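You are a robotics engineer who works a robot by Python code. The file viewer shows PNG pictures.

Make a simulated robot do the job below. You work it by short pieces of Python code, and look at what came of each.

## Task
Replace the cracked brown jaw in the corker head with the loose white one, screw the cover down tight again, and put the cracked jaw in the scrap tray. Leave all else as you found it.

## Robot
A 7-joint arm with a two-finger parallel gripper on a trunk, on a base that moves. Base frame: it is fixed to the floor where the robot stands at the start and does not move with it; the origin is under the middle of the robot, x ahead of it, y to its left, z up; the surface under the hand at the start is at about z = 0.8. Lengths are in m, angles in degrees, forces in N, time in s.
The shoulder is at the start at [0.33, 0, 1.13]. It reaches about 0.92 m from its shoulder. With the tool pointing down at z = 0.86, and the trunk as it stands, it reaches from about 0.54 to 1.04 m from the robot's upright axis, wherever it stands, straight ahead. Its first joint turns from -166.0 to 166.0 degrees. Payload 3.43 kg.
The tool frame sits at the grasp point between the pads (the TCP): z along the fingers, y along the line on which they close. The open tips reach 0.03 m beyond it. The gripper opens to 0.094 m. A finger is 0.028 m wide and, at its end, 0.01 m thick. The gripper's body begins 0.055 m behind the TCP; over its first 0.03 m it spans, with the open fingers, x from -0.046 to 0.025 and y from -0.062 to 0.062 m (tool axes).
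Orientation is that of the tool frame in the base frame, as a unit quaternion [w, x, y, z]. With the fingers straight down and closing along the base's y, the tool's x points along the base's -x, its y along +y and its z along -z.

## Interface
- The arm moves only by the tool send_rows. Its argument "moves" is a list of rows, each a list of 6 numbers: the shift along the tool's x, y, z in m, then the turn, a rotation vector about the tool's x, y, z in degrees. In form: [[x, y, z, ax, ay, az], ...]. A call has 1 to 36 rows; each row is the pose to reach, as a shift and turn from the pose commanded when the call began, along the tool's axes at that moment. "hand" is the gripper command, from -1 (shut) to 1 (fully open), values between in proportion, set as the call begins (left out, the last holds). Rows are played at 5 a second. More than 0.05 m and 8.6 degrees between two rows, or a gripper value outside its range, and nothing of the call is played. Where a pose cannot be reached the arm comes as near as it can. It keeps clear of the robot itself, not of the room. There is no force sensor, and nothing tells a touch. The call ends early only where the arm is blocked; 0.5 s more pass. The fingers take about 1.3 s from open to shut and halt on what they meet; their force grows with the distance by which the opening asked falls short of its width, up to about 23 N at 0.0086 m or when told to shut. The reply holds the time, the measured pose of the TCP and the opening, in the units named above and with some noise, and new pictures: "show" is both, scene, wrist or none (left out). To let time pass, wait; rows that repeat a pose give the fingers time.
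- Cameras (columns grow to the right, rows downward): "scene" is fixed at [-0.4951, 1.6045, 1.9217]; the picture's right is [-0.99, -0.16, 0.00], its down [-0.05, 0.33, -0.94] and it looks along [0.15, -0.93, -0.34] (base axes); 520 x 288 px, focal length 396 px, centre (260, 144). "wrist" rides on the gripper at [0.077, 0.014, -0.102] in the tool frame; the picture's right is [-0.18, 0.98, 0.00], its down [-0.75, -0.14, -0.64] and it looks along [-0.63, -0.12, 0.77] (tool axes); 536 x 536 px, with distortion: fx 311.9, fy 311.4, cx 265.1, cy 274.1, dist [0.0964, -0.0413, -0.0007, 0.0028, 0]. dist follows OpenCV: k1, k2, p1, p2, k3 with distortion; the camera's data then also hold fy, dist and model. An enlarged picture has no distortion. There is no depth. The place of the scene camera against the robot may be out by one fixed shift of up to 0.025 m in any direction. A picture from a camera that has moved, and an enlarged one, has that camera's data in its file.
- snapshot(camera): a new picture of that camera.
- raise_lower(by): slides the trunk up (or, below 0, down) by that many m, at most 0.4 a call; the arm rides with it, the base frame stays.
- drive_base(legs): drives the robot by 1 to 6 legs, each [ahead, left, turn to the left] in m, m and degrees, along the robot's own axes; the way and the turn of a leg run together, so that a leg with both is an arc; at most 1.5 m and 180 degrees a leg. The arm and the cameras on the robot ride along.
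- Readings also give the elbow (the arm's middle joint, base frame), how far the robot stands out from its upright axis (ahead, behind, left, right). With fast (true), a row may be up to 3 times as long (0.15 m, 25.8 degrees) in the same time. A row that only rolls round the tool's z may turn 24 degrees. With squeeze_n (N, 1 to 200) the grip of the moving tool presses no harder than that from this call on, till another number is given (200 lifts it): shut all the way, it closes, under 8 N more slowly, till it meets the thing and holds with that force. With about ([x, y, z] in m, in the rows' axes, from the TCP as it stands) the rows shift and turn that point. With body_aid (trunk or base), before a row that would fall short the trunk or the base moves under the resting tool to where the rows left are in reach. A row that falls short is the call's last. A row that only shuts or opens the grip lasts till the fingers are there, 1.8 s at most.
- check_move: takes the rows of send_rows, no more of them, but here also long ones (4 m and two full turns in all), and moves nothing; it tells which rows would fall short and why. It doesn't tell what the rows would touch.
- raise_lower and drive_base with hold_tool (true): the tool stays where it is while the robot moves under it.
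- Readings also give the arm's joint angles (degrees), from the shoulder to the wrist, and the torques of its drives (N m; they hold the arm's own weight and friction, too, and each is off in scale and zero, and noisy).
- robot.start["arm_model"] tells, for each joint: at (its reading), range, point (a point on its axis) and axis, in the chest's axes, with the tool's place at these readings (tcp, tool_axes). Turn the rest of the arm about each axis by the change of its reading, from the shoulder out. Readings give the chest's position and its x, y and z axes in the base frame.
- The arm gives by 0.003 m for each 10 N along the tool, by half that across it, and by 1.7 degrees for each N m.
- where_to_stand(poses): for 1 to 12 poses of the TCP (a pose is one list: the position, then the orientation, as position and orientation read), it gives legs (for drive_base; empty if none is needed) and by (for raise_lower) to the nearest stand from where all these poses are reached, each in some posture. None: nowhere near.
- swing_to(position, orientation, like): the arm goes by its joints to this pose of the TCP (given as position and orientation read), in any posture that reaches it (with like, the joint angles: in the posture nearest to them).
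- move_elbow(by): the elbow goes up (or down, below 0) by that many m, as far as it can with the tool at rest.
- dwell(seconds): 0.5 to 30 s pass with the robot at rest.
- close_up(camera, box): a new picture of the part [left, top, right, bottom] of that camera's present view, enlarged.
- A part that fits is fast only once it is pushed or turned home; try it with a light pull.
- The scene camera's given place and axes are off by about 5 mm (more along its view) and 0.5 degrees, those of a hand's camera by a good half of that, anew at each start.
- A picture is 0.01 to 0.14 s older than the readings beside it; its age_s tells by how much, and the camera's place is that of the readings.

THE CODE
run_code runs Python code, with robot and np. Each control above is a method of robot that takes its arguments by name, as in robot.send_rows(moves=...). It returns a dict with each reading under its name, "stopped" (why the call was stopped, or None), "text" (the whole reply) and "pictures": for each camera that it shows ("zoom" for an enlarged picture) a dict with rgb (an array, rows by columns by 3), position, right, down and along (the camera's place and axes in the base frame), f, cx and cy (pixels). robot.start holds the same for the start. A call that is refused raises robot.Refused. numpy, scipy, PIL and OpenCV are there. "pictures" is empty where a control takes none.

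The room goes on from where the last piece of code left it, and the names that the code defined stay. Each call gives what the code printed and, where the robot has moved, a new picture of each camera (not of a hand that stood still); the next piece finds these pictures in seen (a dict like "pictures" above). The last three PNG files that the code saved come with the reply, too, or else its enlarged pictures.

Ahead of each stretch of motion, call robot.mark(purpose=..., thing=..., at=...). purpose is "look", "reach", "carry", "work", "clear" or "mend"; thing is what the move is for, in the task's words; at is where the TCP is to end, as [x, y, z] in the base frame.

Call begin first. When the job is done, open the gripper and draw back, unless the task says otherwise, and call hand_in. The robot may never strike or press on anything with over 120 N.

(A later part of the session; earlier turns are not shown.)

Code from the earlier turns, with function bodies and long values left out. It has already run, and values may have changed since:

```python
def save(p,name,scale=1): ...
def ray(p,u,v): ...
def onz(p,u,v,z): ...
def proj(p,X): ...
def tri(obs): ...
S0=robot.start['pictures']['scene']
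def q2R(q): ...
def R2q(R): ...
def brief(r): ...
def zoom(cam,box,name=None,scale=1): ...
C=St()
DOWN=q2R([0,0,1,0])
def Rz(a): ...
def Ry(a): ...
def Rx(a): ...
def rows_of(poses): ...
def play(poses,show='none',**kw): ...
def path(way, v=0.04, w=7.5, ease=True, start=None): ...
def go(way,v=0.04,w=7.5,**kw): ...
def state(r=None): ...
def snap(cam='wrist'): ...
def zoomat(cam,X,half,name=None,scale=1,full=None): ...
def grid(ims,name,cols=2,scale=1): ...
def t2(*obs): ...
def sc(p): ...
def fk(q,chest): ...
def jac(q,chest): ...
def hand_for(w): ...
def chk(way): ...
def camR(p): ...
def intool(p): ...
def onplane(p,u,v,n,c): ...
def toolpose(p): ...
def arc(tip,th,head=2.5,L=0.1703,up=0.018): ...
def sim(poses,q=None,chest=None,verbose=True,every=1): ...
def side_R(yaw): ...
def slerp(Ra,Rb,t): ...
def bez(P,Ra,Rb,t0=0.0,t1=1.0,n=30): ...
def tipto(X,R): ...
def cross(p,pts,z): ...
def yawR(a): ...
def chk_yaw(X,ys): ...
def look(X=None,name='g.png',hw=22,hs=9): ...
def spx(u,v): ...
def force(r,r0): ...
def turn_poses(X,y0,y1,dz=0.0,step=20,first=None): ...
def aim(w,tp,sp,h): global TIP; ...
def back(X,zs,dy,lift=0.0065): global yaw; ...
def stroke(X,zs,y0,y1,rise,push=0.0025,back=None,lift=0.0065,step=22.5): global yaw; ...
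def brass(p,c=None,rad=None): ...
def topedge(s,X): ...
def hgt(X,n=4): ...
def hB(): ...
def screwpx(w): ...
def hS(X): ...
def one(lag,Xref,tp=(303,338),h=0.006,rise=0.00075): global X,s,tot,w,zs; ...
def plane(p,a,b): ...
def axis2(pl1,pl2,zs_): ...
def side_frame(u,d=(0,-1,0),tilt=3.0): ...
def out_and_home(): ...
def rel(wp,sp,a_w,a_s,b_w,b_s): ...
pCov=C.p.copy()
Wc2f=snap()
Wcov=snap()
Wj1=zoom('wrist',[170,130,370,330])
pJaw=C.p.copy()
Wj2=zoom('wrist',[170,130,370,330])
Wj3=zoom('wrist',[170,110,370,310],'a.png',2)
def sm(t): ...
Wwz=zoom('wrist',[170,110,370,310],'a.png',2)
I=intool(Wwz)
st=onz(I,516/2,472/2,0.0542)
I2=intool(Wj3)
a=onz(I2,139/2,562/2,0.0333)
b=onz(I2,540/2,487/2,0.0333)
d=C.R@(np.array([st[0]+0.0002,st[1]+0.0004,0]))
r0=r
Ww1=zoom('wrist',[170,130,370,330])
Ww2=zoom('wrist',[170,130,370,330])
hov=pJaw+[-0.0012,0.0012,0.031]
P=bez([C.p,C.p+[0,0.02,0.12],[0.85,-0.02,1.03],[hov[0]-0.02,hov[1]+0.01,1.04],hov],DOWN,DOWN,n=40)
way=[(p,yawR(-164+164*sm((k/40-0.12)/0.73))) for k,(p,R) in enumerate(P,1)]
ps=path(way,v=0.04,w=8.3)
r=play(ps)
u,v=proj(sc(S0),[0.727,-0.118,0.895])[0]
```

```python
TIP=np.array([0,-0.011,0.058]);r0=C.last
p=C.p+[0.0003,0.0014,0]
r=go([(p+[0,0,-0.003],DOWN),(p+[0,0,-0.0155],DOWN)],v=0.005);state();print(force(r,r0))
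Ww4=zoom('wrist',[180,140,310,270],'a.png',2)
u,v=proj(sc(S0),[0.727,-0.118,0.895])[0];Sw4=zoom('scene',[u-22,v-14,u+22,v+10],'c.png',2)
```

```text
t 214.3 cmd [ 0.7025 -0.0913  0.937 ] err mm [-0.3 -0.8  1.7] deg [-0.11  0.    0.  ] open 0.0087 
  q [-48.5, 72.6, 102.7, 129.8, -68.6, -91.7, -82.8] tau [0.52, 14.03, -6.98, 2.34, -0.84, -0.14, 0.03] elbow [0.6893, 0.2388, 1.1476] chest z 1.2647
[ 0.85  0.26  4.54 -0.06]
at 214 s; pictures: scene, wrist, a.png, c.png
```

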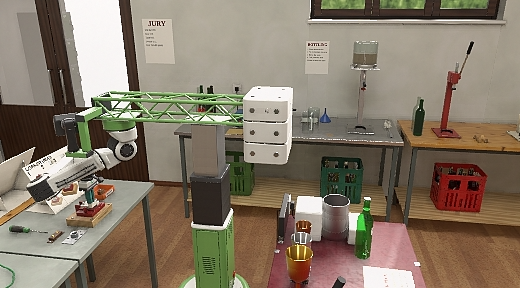

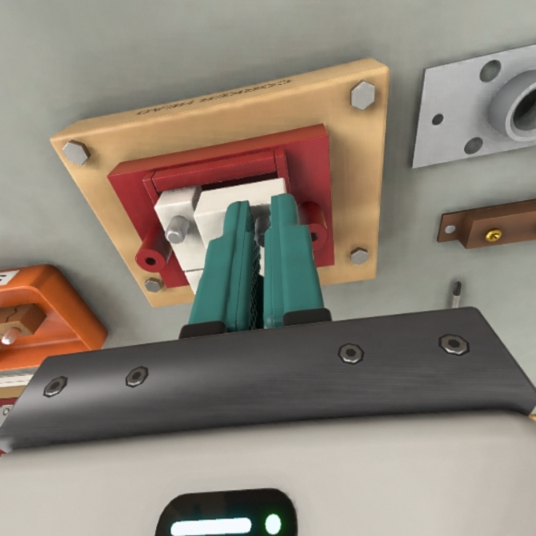

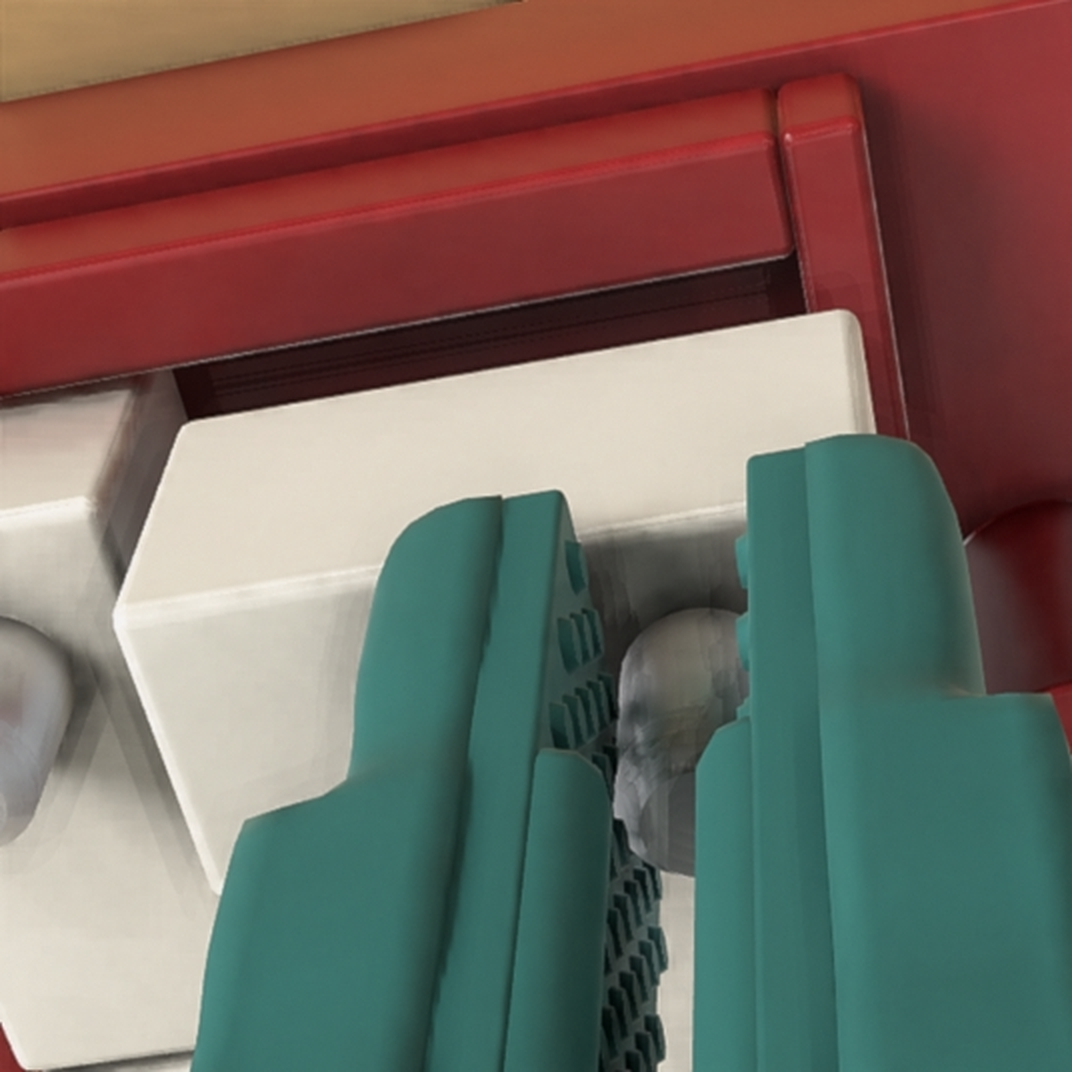

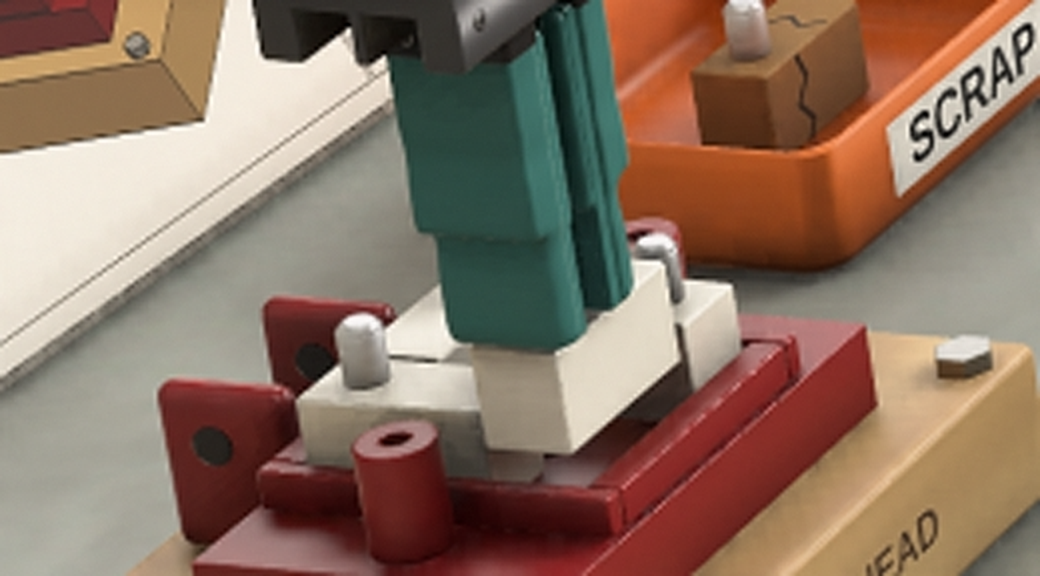

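```python
a,e=t2((Ww4,852,309),(sc(Sw4),571,453));print('jaw bottom corner',a,e)
b,e=t2((Ww4,862,120),(sc(Sw4),621,493));print('wall outer top corner',b,e)
c,e=t2((Ww4,92,498),(sc(Sw4),681,324));print('nb top corner',c,e)
a2,e=t2((Ww4,114,611),(sc(Sw4),667,263));print('jaw top left corner',a2,e)
for z in (b[2]-0.001,b[2],b[2]+0.001):
    print('wall inner',z,onz(Ww4,798/2,256/2,z),onz(Ww4,175/2,368/2,z),onz(Ww4,808/2,312/2,z))
print('jaw bottom',onz(Ww4,855/2,308/2,a[2]),onz(Ww4,180/2,422/2,a[2]))
print('nb side',onz(Ww4,92/2,498/2,c[2]),onz(Ww4,128/2,580/2,c[2]))
```

```text
jaw bottom corner [ 0.6912 -0.0795  0.8863] [0.0004, 0.0004]
wall outer top corner [ 0.6812 -0.0779  0.8782] [0.0012, 0.0012]
nb top corner [ 0.6915 -0.1274  0.8934] [0.0004, 0.0004]
jaw top left corner [ 0.6896 -0.1222  0.912 ] [0.0, 0.0]
wall inner 0.8771946692068366 [ 0.6906 -0.0827  0.8772] [ 0.6905 -0.1246  0.8772] [ 0.6944 -0.0827  0.8772]
wall inner 0.8781946692068366 [ 0.6902 -0.0827  0.8782] [ 0.6901 -0.1243  0.8782] [ 0.694  -0.0826  0.8782]
wall inner 0.8791946692068366 [ 0.6898 -0.0826  0.8792] [ 0.6897 -0.124   0.8792] [ 0.6936 -0.0826  0.8792]
jaw bottom [ 0.6908 -0.0795  0.8863] [ 0.6904 -0.1228  0.8863]
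nb side [ 0.6912 -0.1275  0.8934] [ 0.697  -0.1272  0.8934]
at 214 s; pictures: none, as the robot has not moved
```

```python
r0=C.last
Rj=yawR(0.4);p=C.p+[0.0007,-0.0033,0]
r=go([(p+[0,0,-0.002],Rj),(p+[0,0,-0.006],Rj)],v=0.003);state();print(force(r,r0))
Ww5=zoom('wrist',[180,140,310,270],'a.png',2)
u,v=proj(sc(S0),[0.727,-0.118,0.895])[0];Sw5=zoom('scene',[u-22,v-14,u+22,v+10],'c.png',2)
```

```text
t 215.6 cmd [ 0.7032 -0.0946  0.931 ] err mm [-0.5 -0.3  0.9] deg [-0.11 -0.23  0.17] open 0.0087 
  q [-48.0, 71.9, 103.2, 129.1, -67.7, -91.5, -83.4] tau [-0.25, 14.19, -7.1, 2.41, -0.83, -0.2, -0.02] elbow [0.6896, 0.2361, 1.1423] chest z 1.2647
[-0.16 -0.38 -0.68 -0.06]
at 216 s; pictures: scene, wrist, a.png, c.png
```

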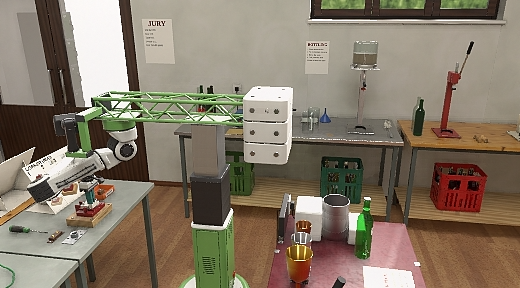

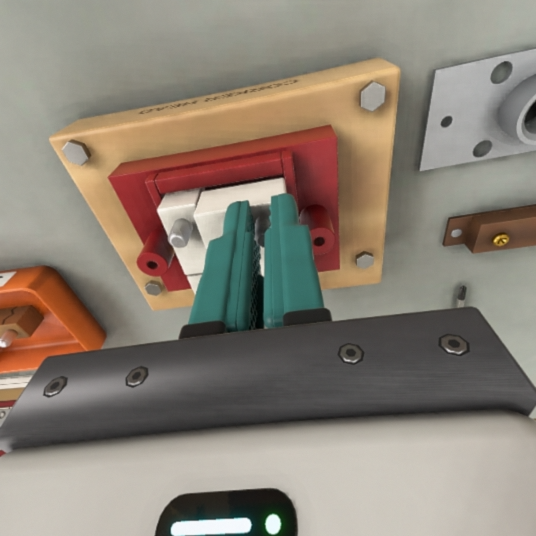

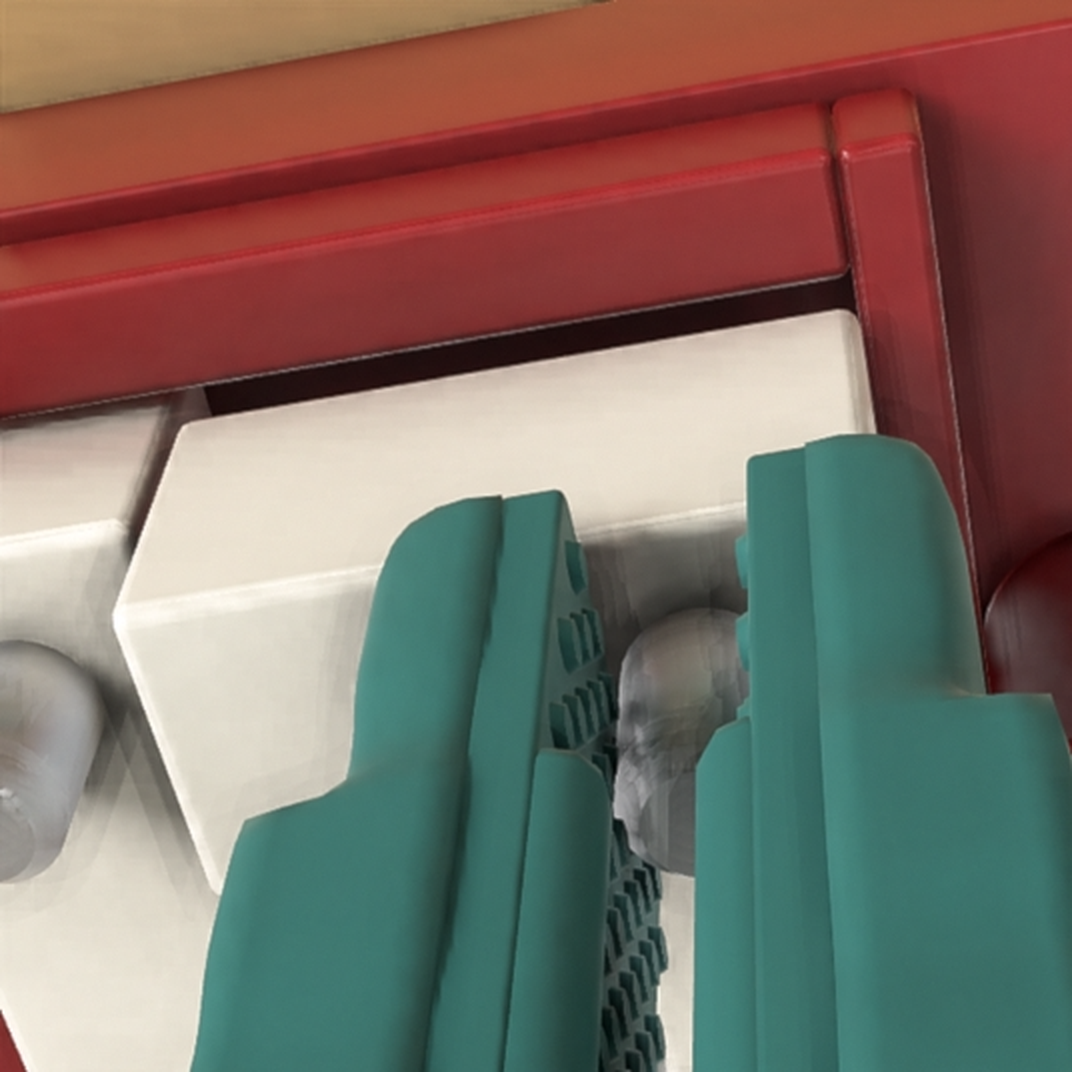

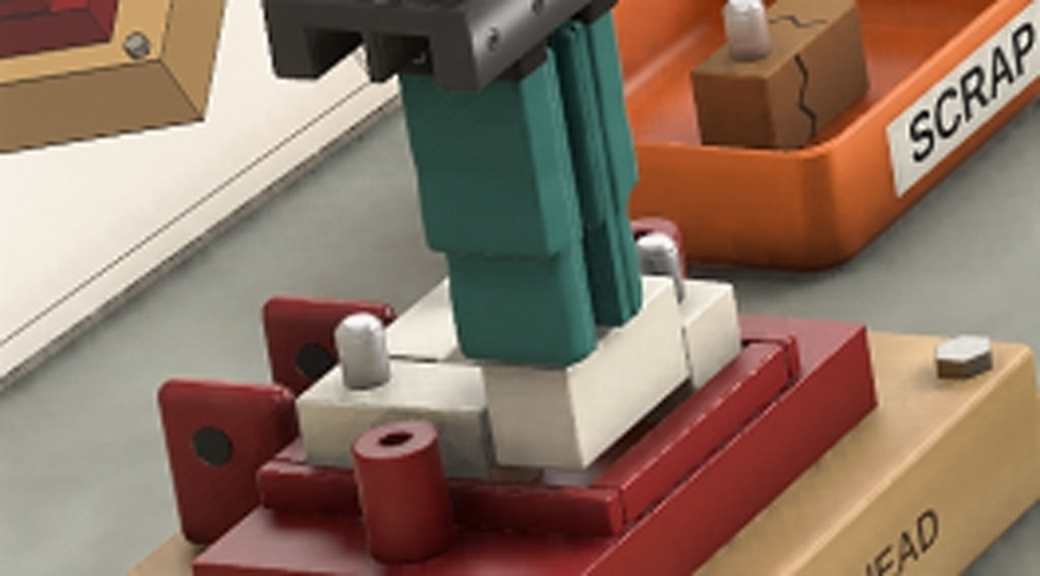

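```python
p=C.p+[0.0,-0.0005,0]
r=go([(p+[0,0,-0.002],Rj),(p+[0,0,-0.0075],Rj)],v=0.003);state();print(force(r,r0))
Ww6=zoom('wrist',[180,140,310,270],'a.png',2)
u,v=proj(sc(S0),[0.727,-0.118,0.895])[0];Sw6=zoom('scene',[u-22,v-14,u+22,v+10],'c.png',2)
```

```text
t 216.6 cmd [ 0.7032 -0.0951  0.9235] err mm [-0.7 -0.6  2.1] deg [ 0.   -0.23  0.17] open 0.0087 
  q [-48.0, 71.3, 104.1, 128.8, -66.5, -91.1, -83.4] tau [0.49, 13.36, -6.51, 2.88, -1.42, -0.36, 0.04] elbow [0.6902, 0.2367, 1.1384] chest z 1.2647
[ 2.17 -0.53 -0.46 -0.02]
at 217 s; pictures: scene, wrist, a.png, c.png
```

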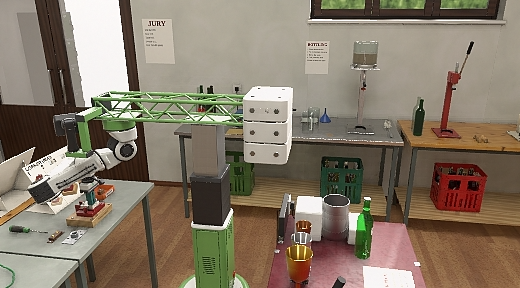

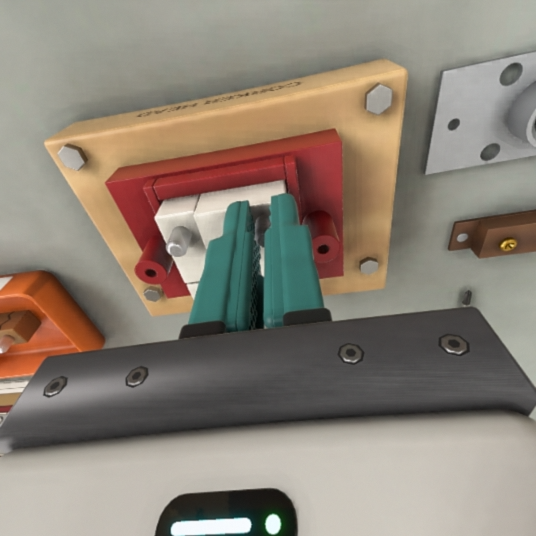

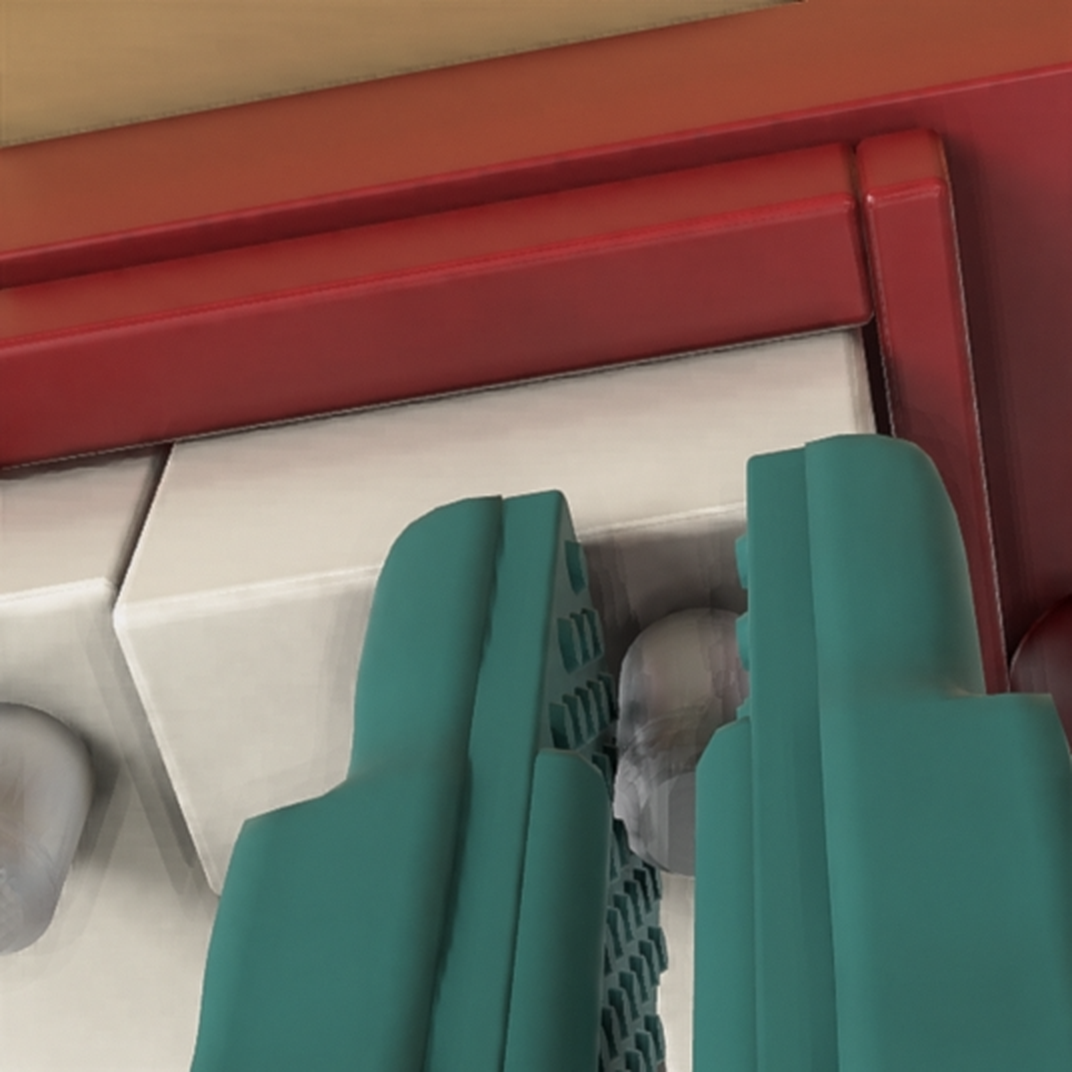

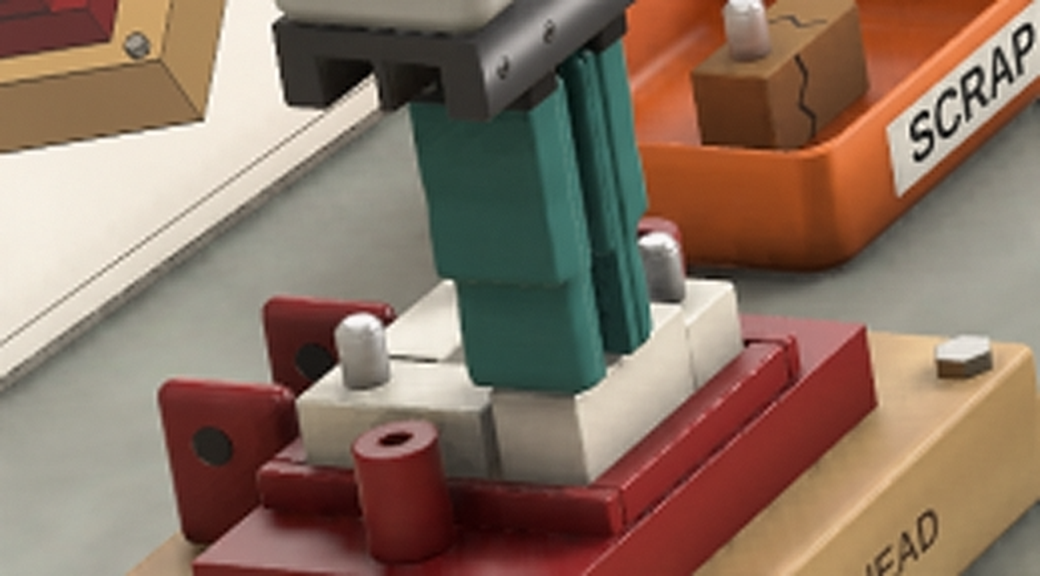

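```python
p=C.p+[0.0006,0.0005,0]
r=go([(p+[0,0,-0.006],Rj)],v=0.003);state();print(force(r,r0))
Ww7=zoom('wrist',[180,140,310,270],'a.png',2)
u,v=proj(sc(S0),[0.727,-0.118,0.895])[0];Sw7=zoom('scene',[u-22,v-14,u+22,v+10],'c.png',2)
```

```text
t 218.0 cmd [ 0.7038 -0.0946  0.9175] err mm [-1.1 -0.9  2.1] deg [0.11 0.   0.17] open 0.0087 
  q [-48.2, 70.9, 104.7, 128.2, -66.0, -90.7, -82.8] tau [0.53, 14.27, -7.59, 2.39, -0.84, -0.04, 0.01] elbow [0.6886, 0.234, 1.1358] chest z 1.2647
[-0.46  0.25 -1.63 -0.02]
at 218 s; pictures: scene, wrist, a.png, c.png
```

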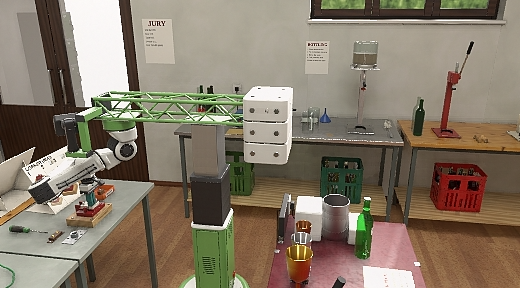

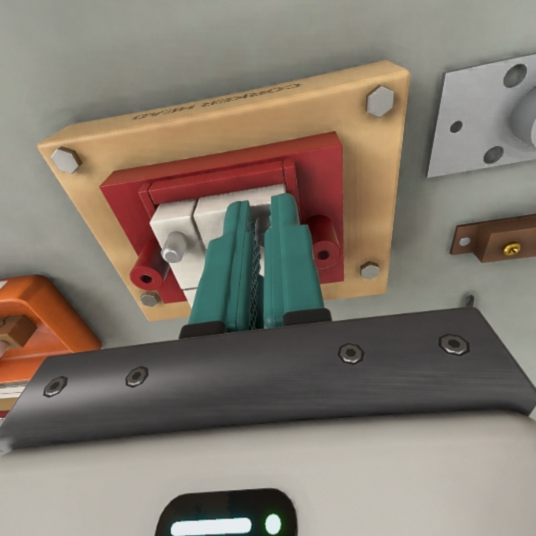

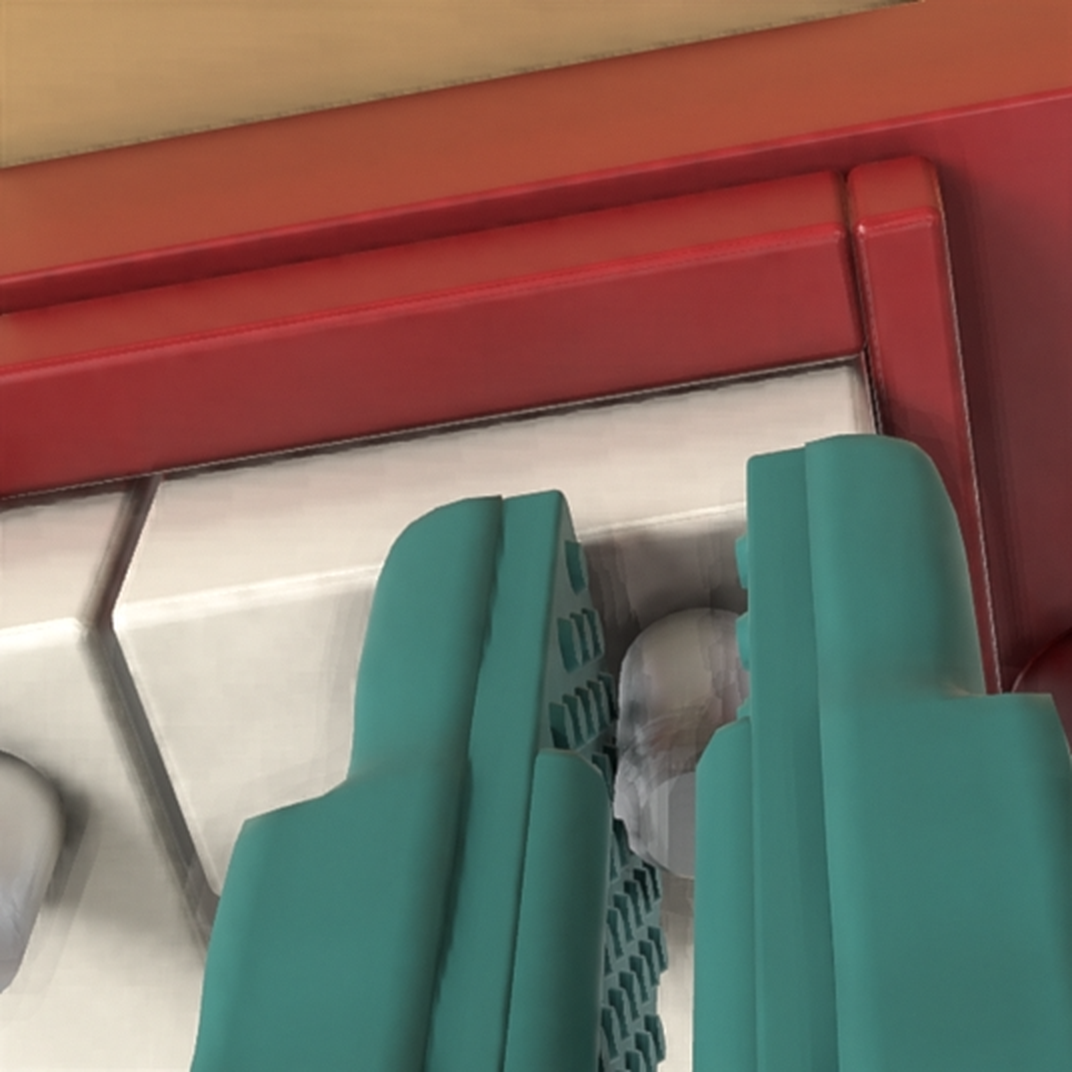

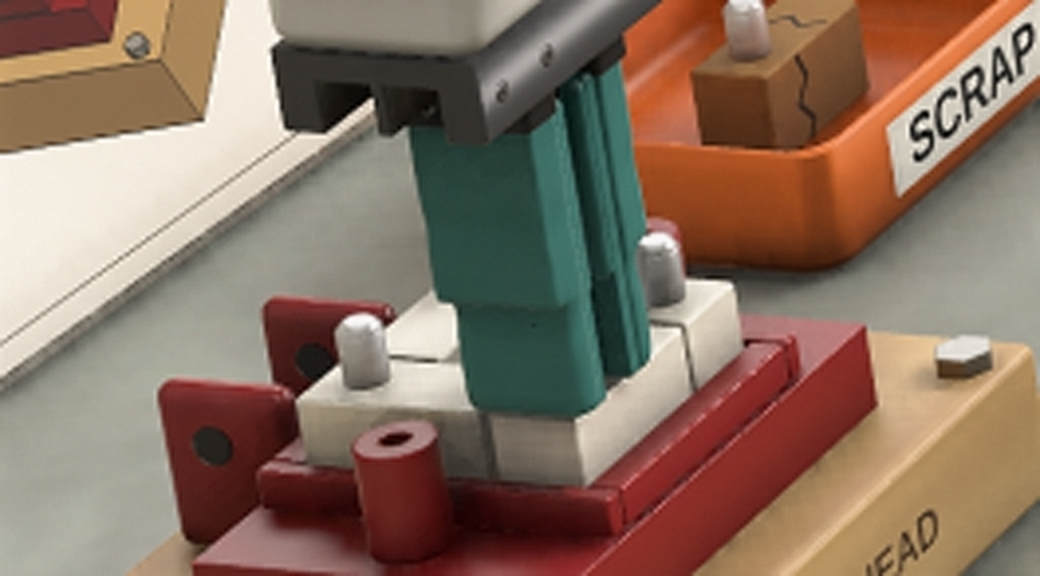

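```python
r=go([(C.p+[0,-0.0002,-0.002],Rj)],v=0.003);state();print(force(r,r0))
robot.mark(purpose='clear',thing='white jaw',at=[0.7045,-0.085,0.97])
r=play([(C.p+[0,0,0.0005],Rj)]*3,hand=hand_for(0.024));state()
r=go([(C.p+[0,0,0.025],DOWN)],v=0.02)
robot.mark(purpose='reach',thing='cover',at=[0.705,0.075,0.838])
r=go([([0.712,-0.085,0.985],DOWN)],v=0.03,hand=hand_for(0.052));state()
Wk=snap();Wkz=zoom('wrist',[150,100,330,280],'a.png',2)
u,v=proj(sc(S0),[0.727,-0.118,0.895])[0];Sk=zoom('scene',[u-22,v-14,u+22,v+10],'c.png',2)
```

```text
t 218.3 cmd [ 0.7038 -0.0948  0.9155] err mm [-1.1 -0.6  4. ] deg [0.   0.   0.17] open 0.0087 
  q [-48.3, 70.9, 104.7, 128.2, -66.0, -90.7, -82.7] tau [-0.43, 13.08, -5.25, 1.14, -0.26, -0.07, 0.08] elbow [0.6886, 0.234, 1.1358] chest z 1.2649
[-0.48  0.36  7.45  0.03]
t 219.7 cmd [ 0.7038 -0.0948  0.916 ] err mm [ 0.4 -0.8  2. ] deg [0.   0.   0.17] open 0.0236 
  q [-48.3, 70.8, 104.9, 128.0, -65.8, -90.5, -82.5] tau [0.21, 13.95, -7.27, 2.84, -0.86, -0.27, -0.14] elbow [0.6893, 0.2357, 1.1346] chest z 1.2647
t 221.5 cmd [ 0.712 -0.085  0.985] err mm [-0.7 -0.4  2.2] deg [-0.23 -0.11 -0.11] open 0.0519 
  q [-48.5, 76.3, 95.5, 131.0, -76.1, -94.6, -82.4] tau [-0.09, 14.72, -7.39, 0.97, -0.83, -0.26, 0.04] elbow [0.6976, 0.2468, 1.1724] chest z 1.2646
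at 222 s; pictures: scene, wrist, a.png, c.png
```

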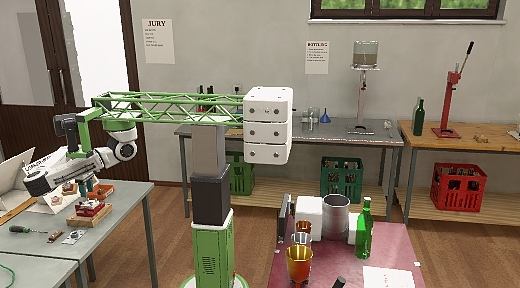

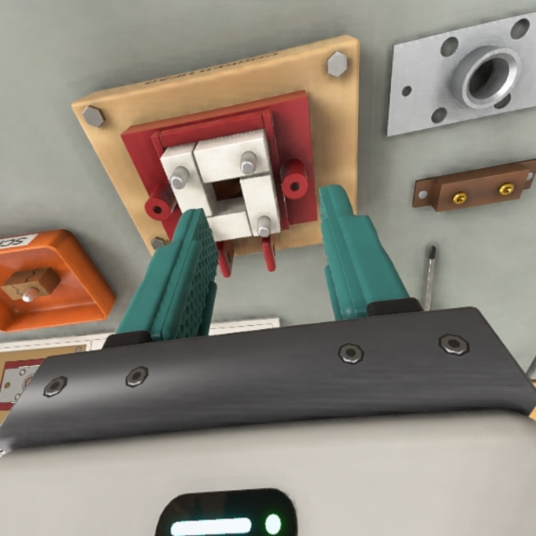

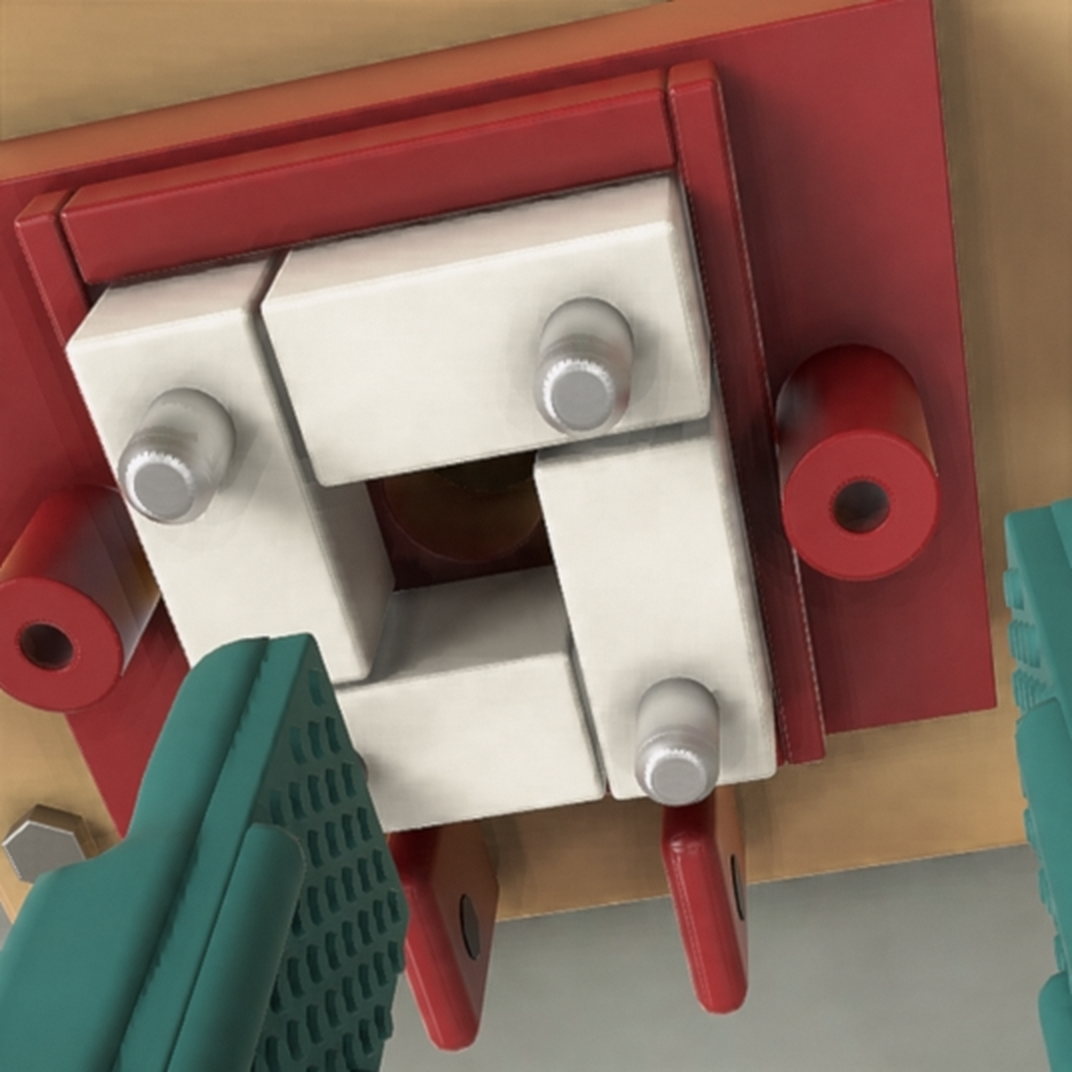

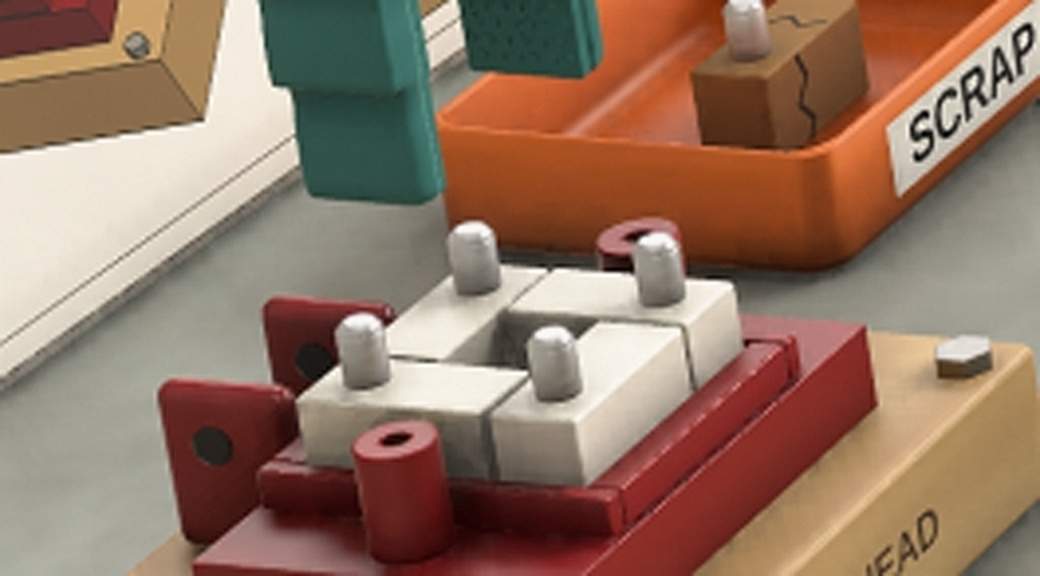

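```python
r=go(bez([C.p,[0.708,0.0,0.99],[0.705,0.075,0.96],[0.705,0.075,0.8398]],DOWN,DOWN),v=0.035);state();r0=r
Wm1=snap()
r=play([(C.p,C.R)],hand=-1);state();print(force(r,r0))
Wm2=snap();grid([Wm1,Wcov,Wm2,Wc2f],'g.png')
```

```text
t 223.7 cmd [0.705  0.075  0.8398] err mm [-2.3 -2.1  0.3] deg [-0.23  0.    0.  ] open 0.0519 
  q [-79.8, 72.3, 118.1, 121.7, -59.7, -77.0, -49.8] tau [-0.09, 15.42, -7.06, 3.73, -0.85, -0.33, -0.16] elbow [0.526, 0.3357, 1.1363] chest z 1.2667
t 224.9 cmd [0.705  0.075  0.8398] err mm [-2.1 -1.8  0.7] deg [-0.23  0.    0.  ] open 0.0359 
  q [-79.8, 72.4, 118.0, 121.7, -59.7, -77.1, -49.8] tau [0.69, 14.86, -6.84, 2.84, -0.79, -0.08, -0.01] elbow [0.526, 0.3357, 1.1363] chest z 1.2667
[-0.5   0.92  2.31  0.14]
at 225 s; pictures: scene, wrist, g.png
```

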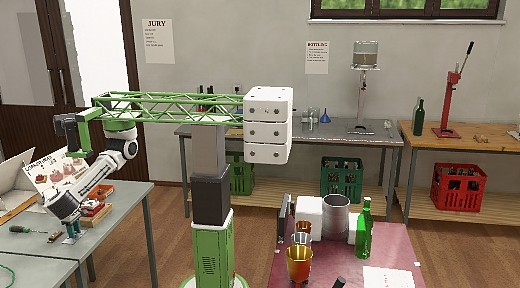

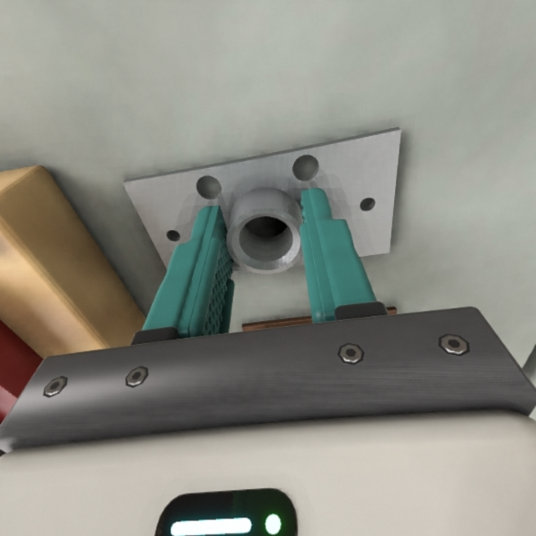

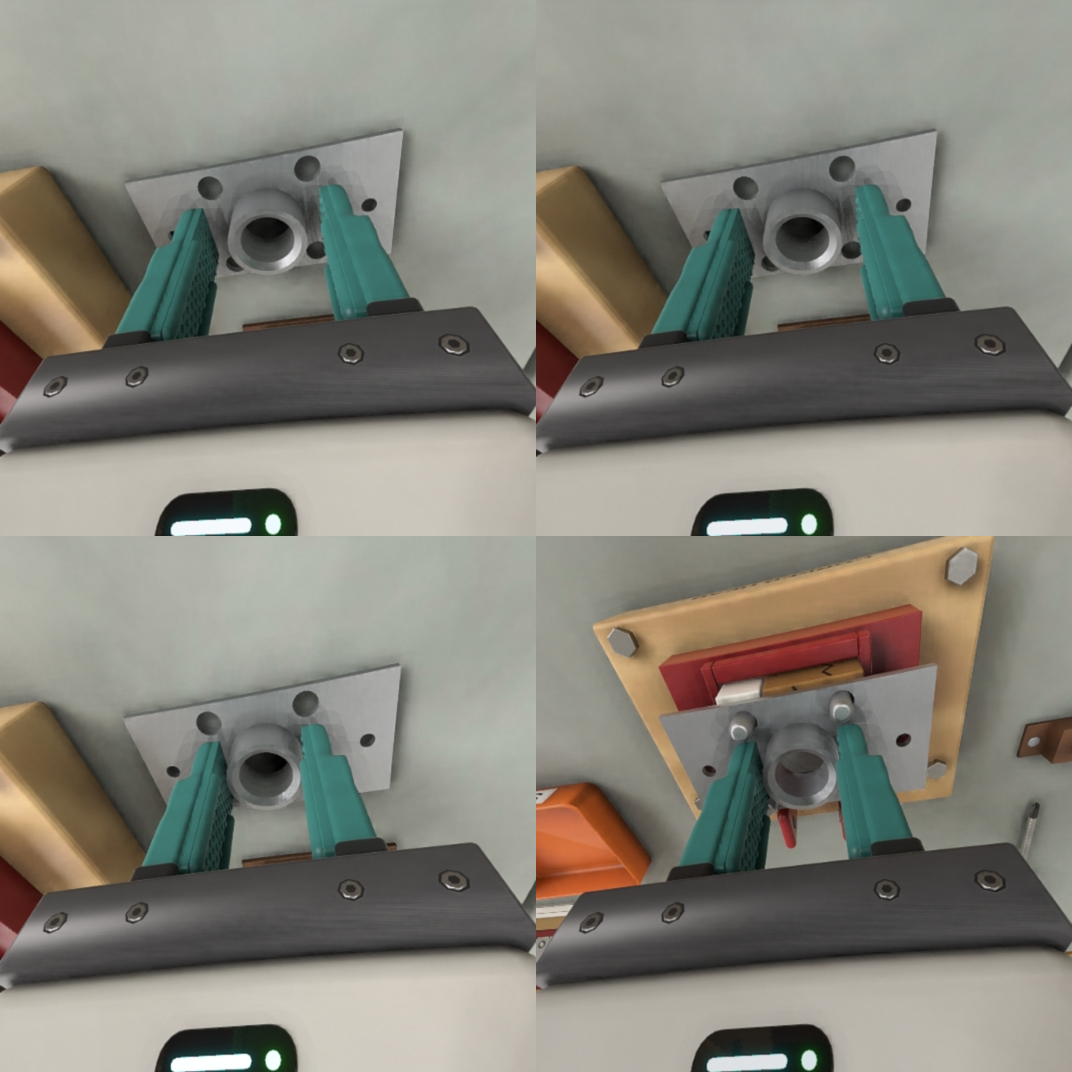

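```python
robot.mark(purpose='carry',thing='cover',at=[0.7265,-0.1162,0.9275])
hov=pCov+[0,-0.0003,0.022]
way=bez([C.p,C.p+[0,0,0.17],hov+[0,0.02,0.05],hov],DOWN,DOWN)
ps=path(way,v=0.035);print(np.round([p for p,R in ps],3))
r=play(ps);state()
Wm3f=snap();Wm3=zoom('wrist',[120,70,420,370],'a.png',2)
u,v=proj(sc(S0),[0.727,-0.118,0.895])[0];Sm3=zoom('scene',[u-22,v-14,u+22,v+10],'c.png',2)
```

```text
[[ 0.705  0.074  0.856]
 [ 0.706  0.07   0.888]
 [ 0.707  0.058  0.918]
 [ 0.709  0.04   0.945]
 [ 0.712  0.015  0.965]
 [ 0.716 -0.014  0.977]
 [ 0.72  -0.046  0.982]
 [ 0.723 -0.078  0.977]
 [ 0.726 -0.107  0.962]
 [ 0.726 -0.116  0.95 ]]
t 227.5 cmd [ 0.7265 -0.116   0.9495] err mm [-0.4 -2.4  1.7] deg [-0.11  0.11  0.  ] open 0.0359 
  q [-42.8, 72.4, 98.3, 124.9, -70.9, -93.4, -82.8] tau [0.08, 16.26, -8.7, 2.42, -0.95, -0.26, 0.01] elbow [0.7179, 0.2109, 1.1501] chest z 1.2663
at 227 s; pictures: scene, wrist, a.png, c.png
```

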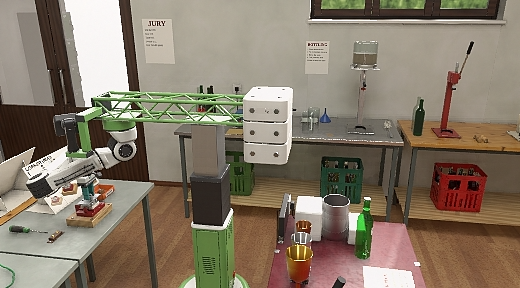

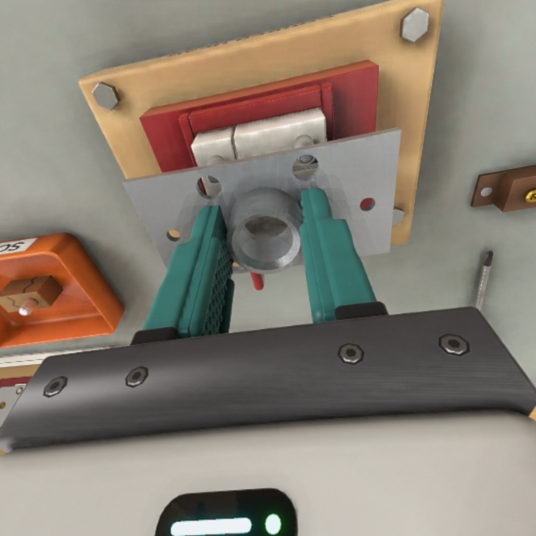

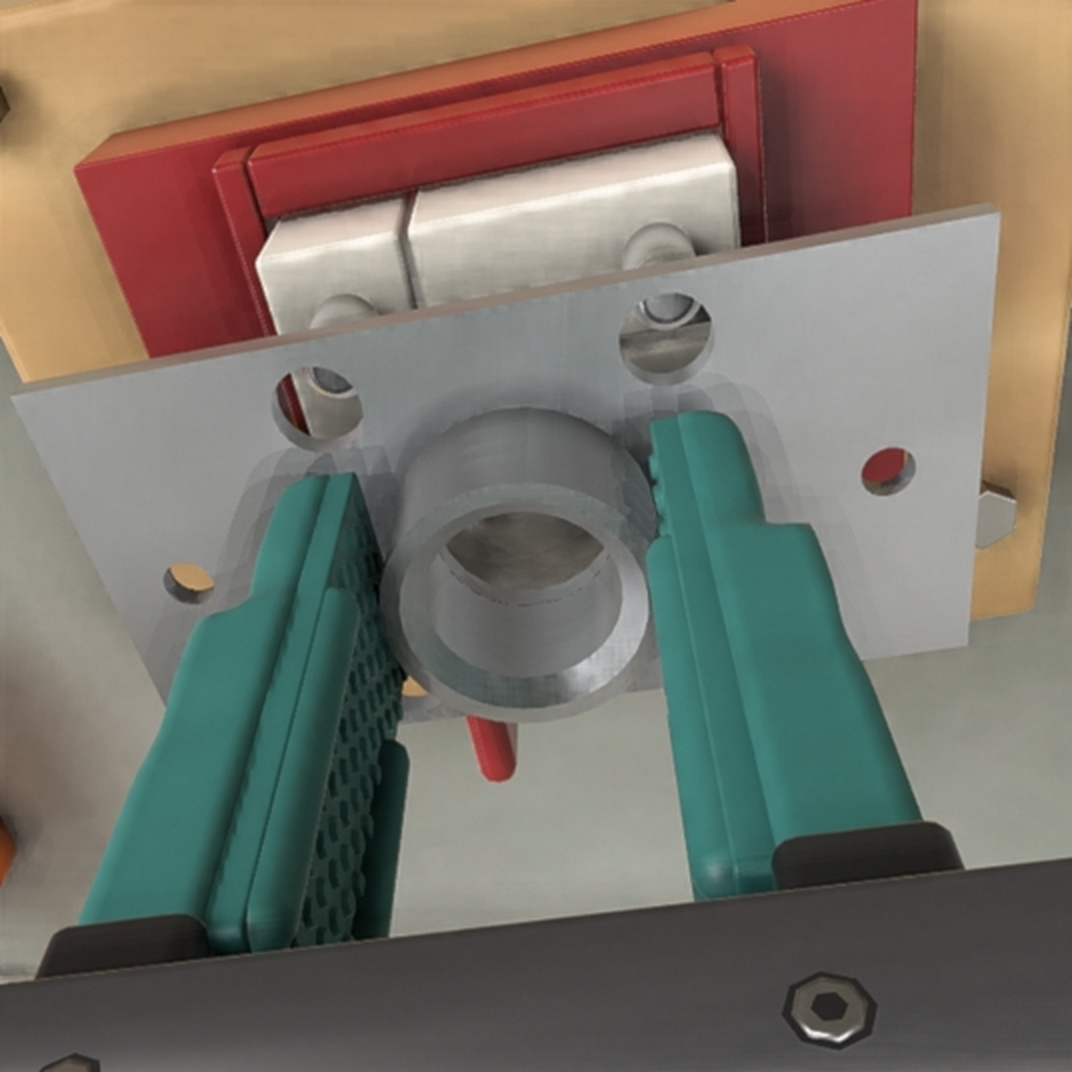

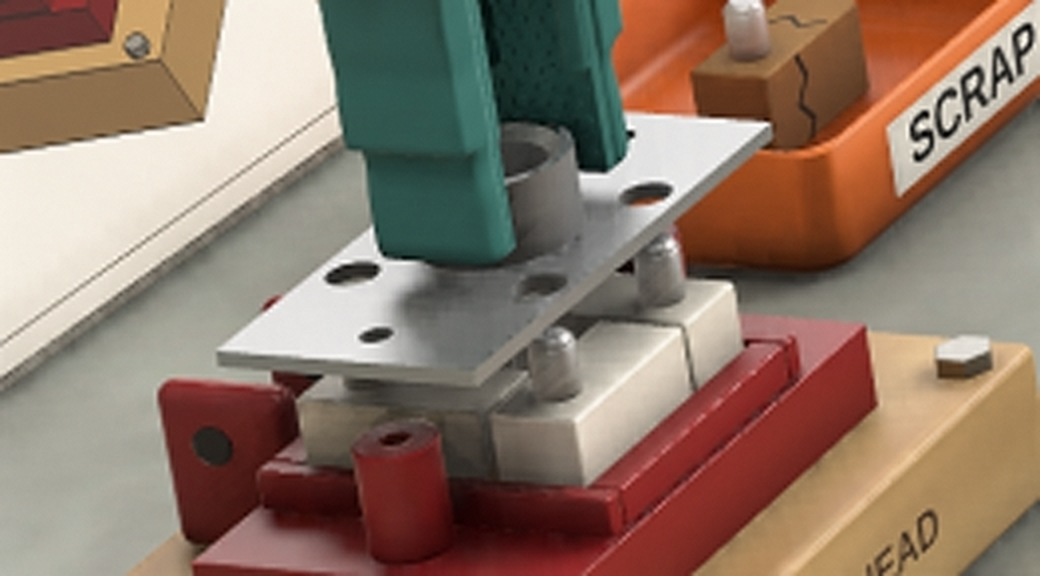

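```python
d=rel(Wm3,Sm3,(666/2,338/2),(543,285),(669/2,308/2),(553,331))
d2=rel(Wm3,Sm3,(318/2,407/2),(648,193),(335/2,375/2),(657,236))
TIP=np.array([0,0,0.04]);r0=C.last
p=C.p+[0.0,0.0014,0]
r=go([(p+[0,0,-0.002],DOWN),(p+[0,0,-0.013],DOWN)],v=0.004);state();print(force(r,r0))
Wm4=zoom('wrist',[160,110,380,330],'a.png',2)
```

```text
tip [ 0.7034 -0.0972  0.9182] [0.0006, 0.0006] in tool [0.0224 0.0217 0.0309] hole [ 0.7031 -0.0962  0.9073] [0.0003, 0.0003] hole-tip mm [ -0.29   1.   -10.87]
tip [ 0.7033 -0.1401  0.9195] [0.0003, 0.0003] in tool [ 0.0224 -0.0212  0.0297] hole [ 0.7033 -0.1398  0.9086] [0.0004, 0.0004] hole-tip mm [  0.01   0.29 -10.85]
t 228.8 cmd [ 0.7265 -0.1146  0.9365] err mm [-0.7 -1.3  1.9] deg [-0.11  0.11  0.  ] open 0.0359 
  q [-43.6, 71.5, 99.9, 124.4, -69.3, -92.5, -82.0] tau [1.11, 15.56, -7.87, 2.53, -1.02, -0.48, -0.05] elbow [0.7104, 0.2145, 1.1452] chest z 1.2662
[ 1.17 -0.42  2.46 -0.04]
at 229 s; pictures: scene, wrist, a.png
```

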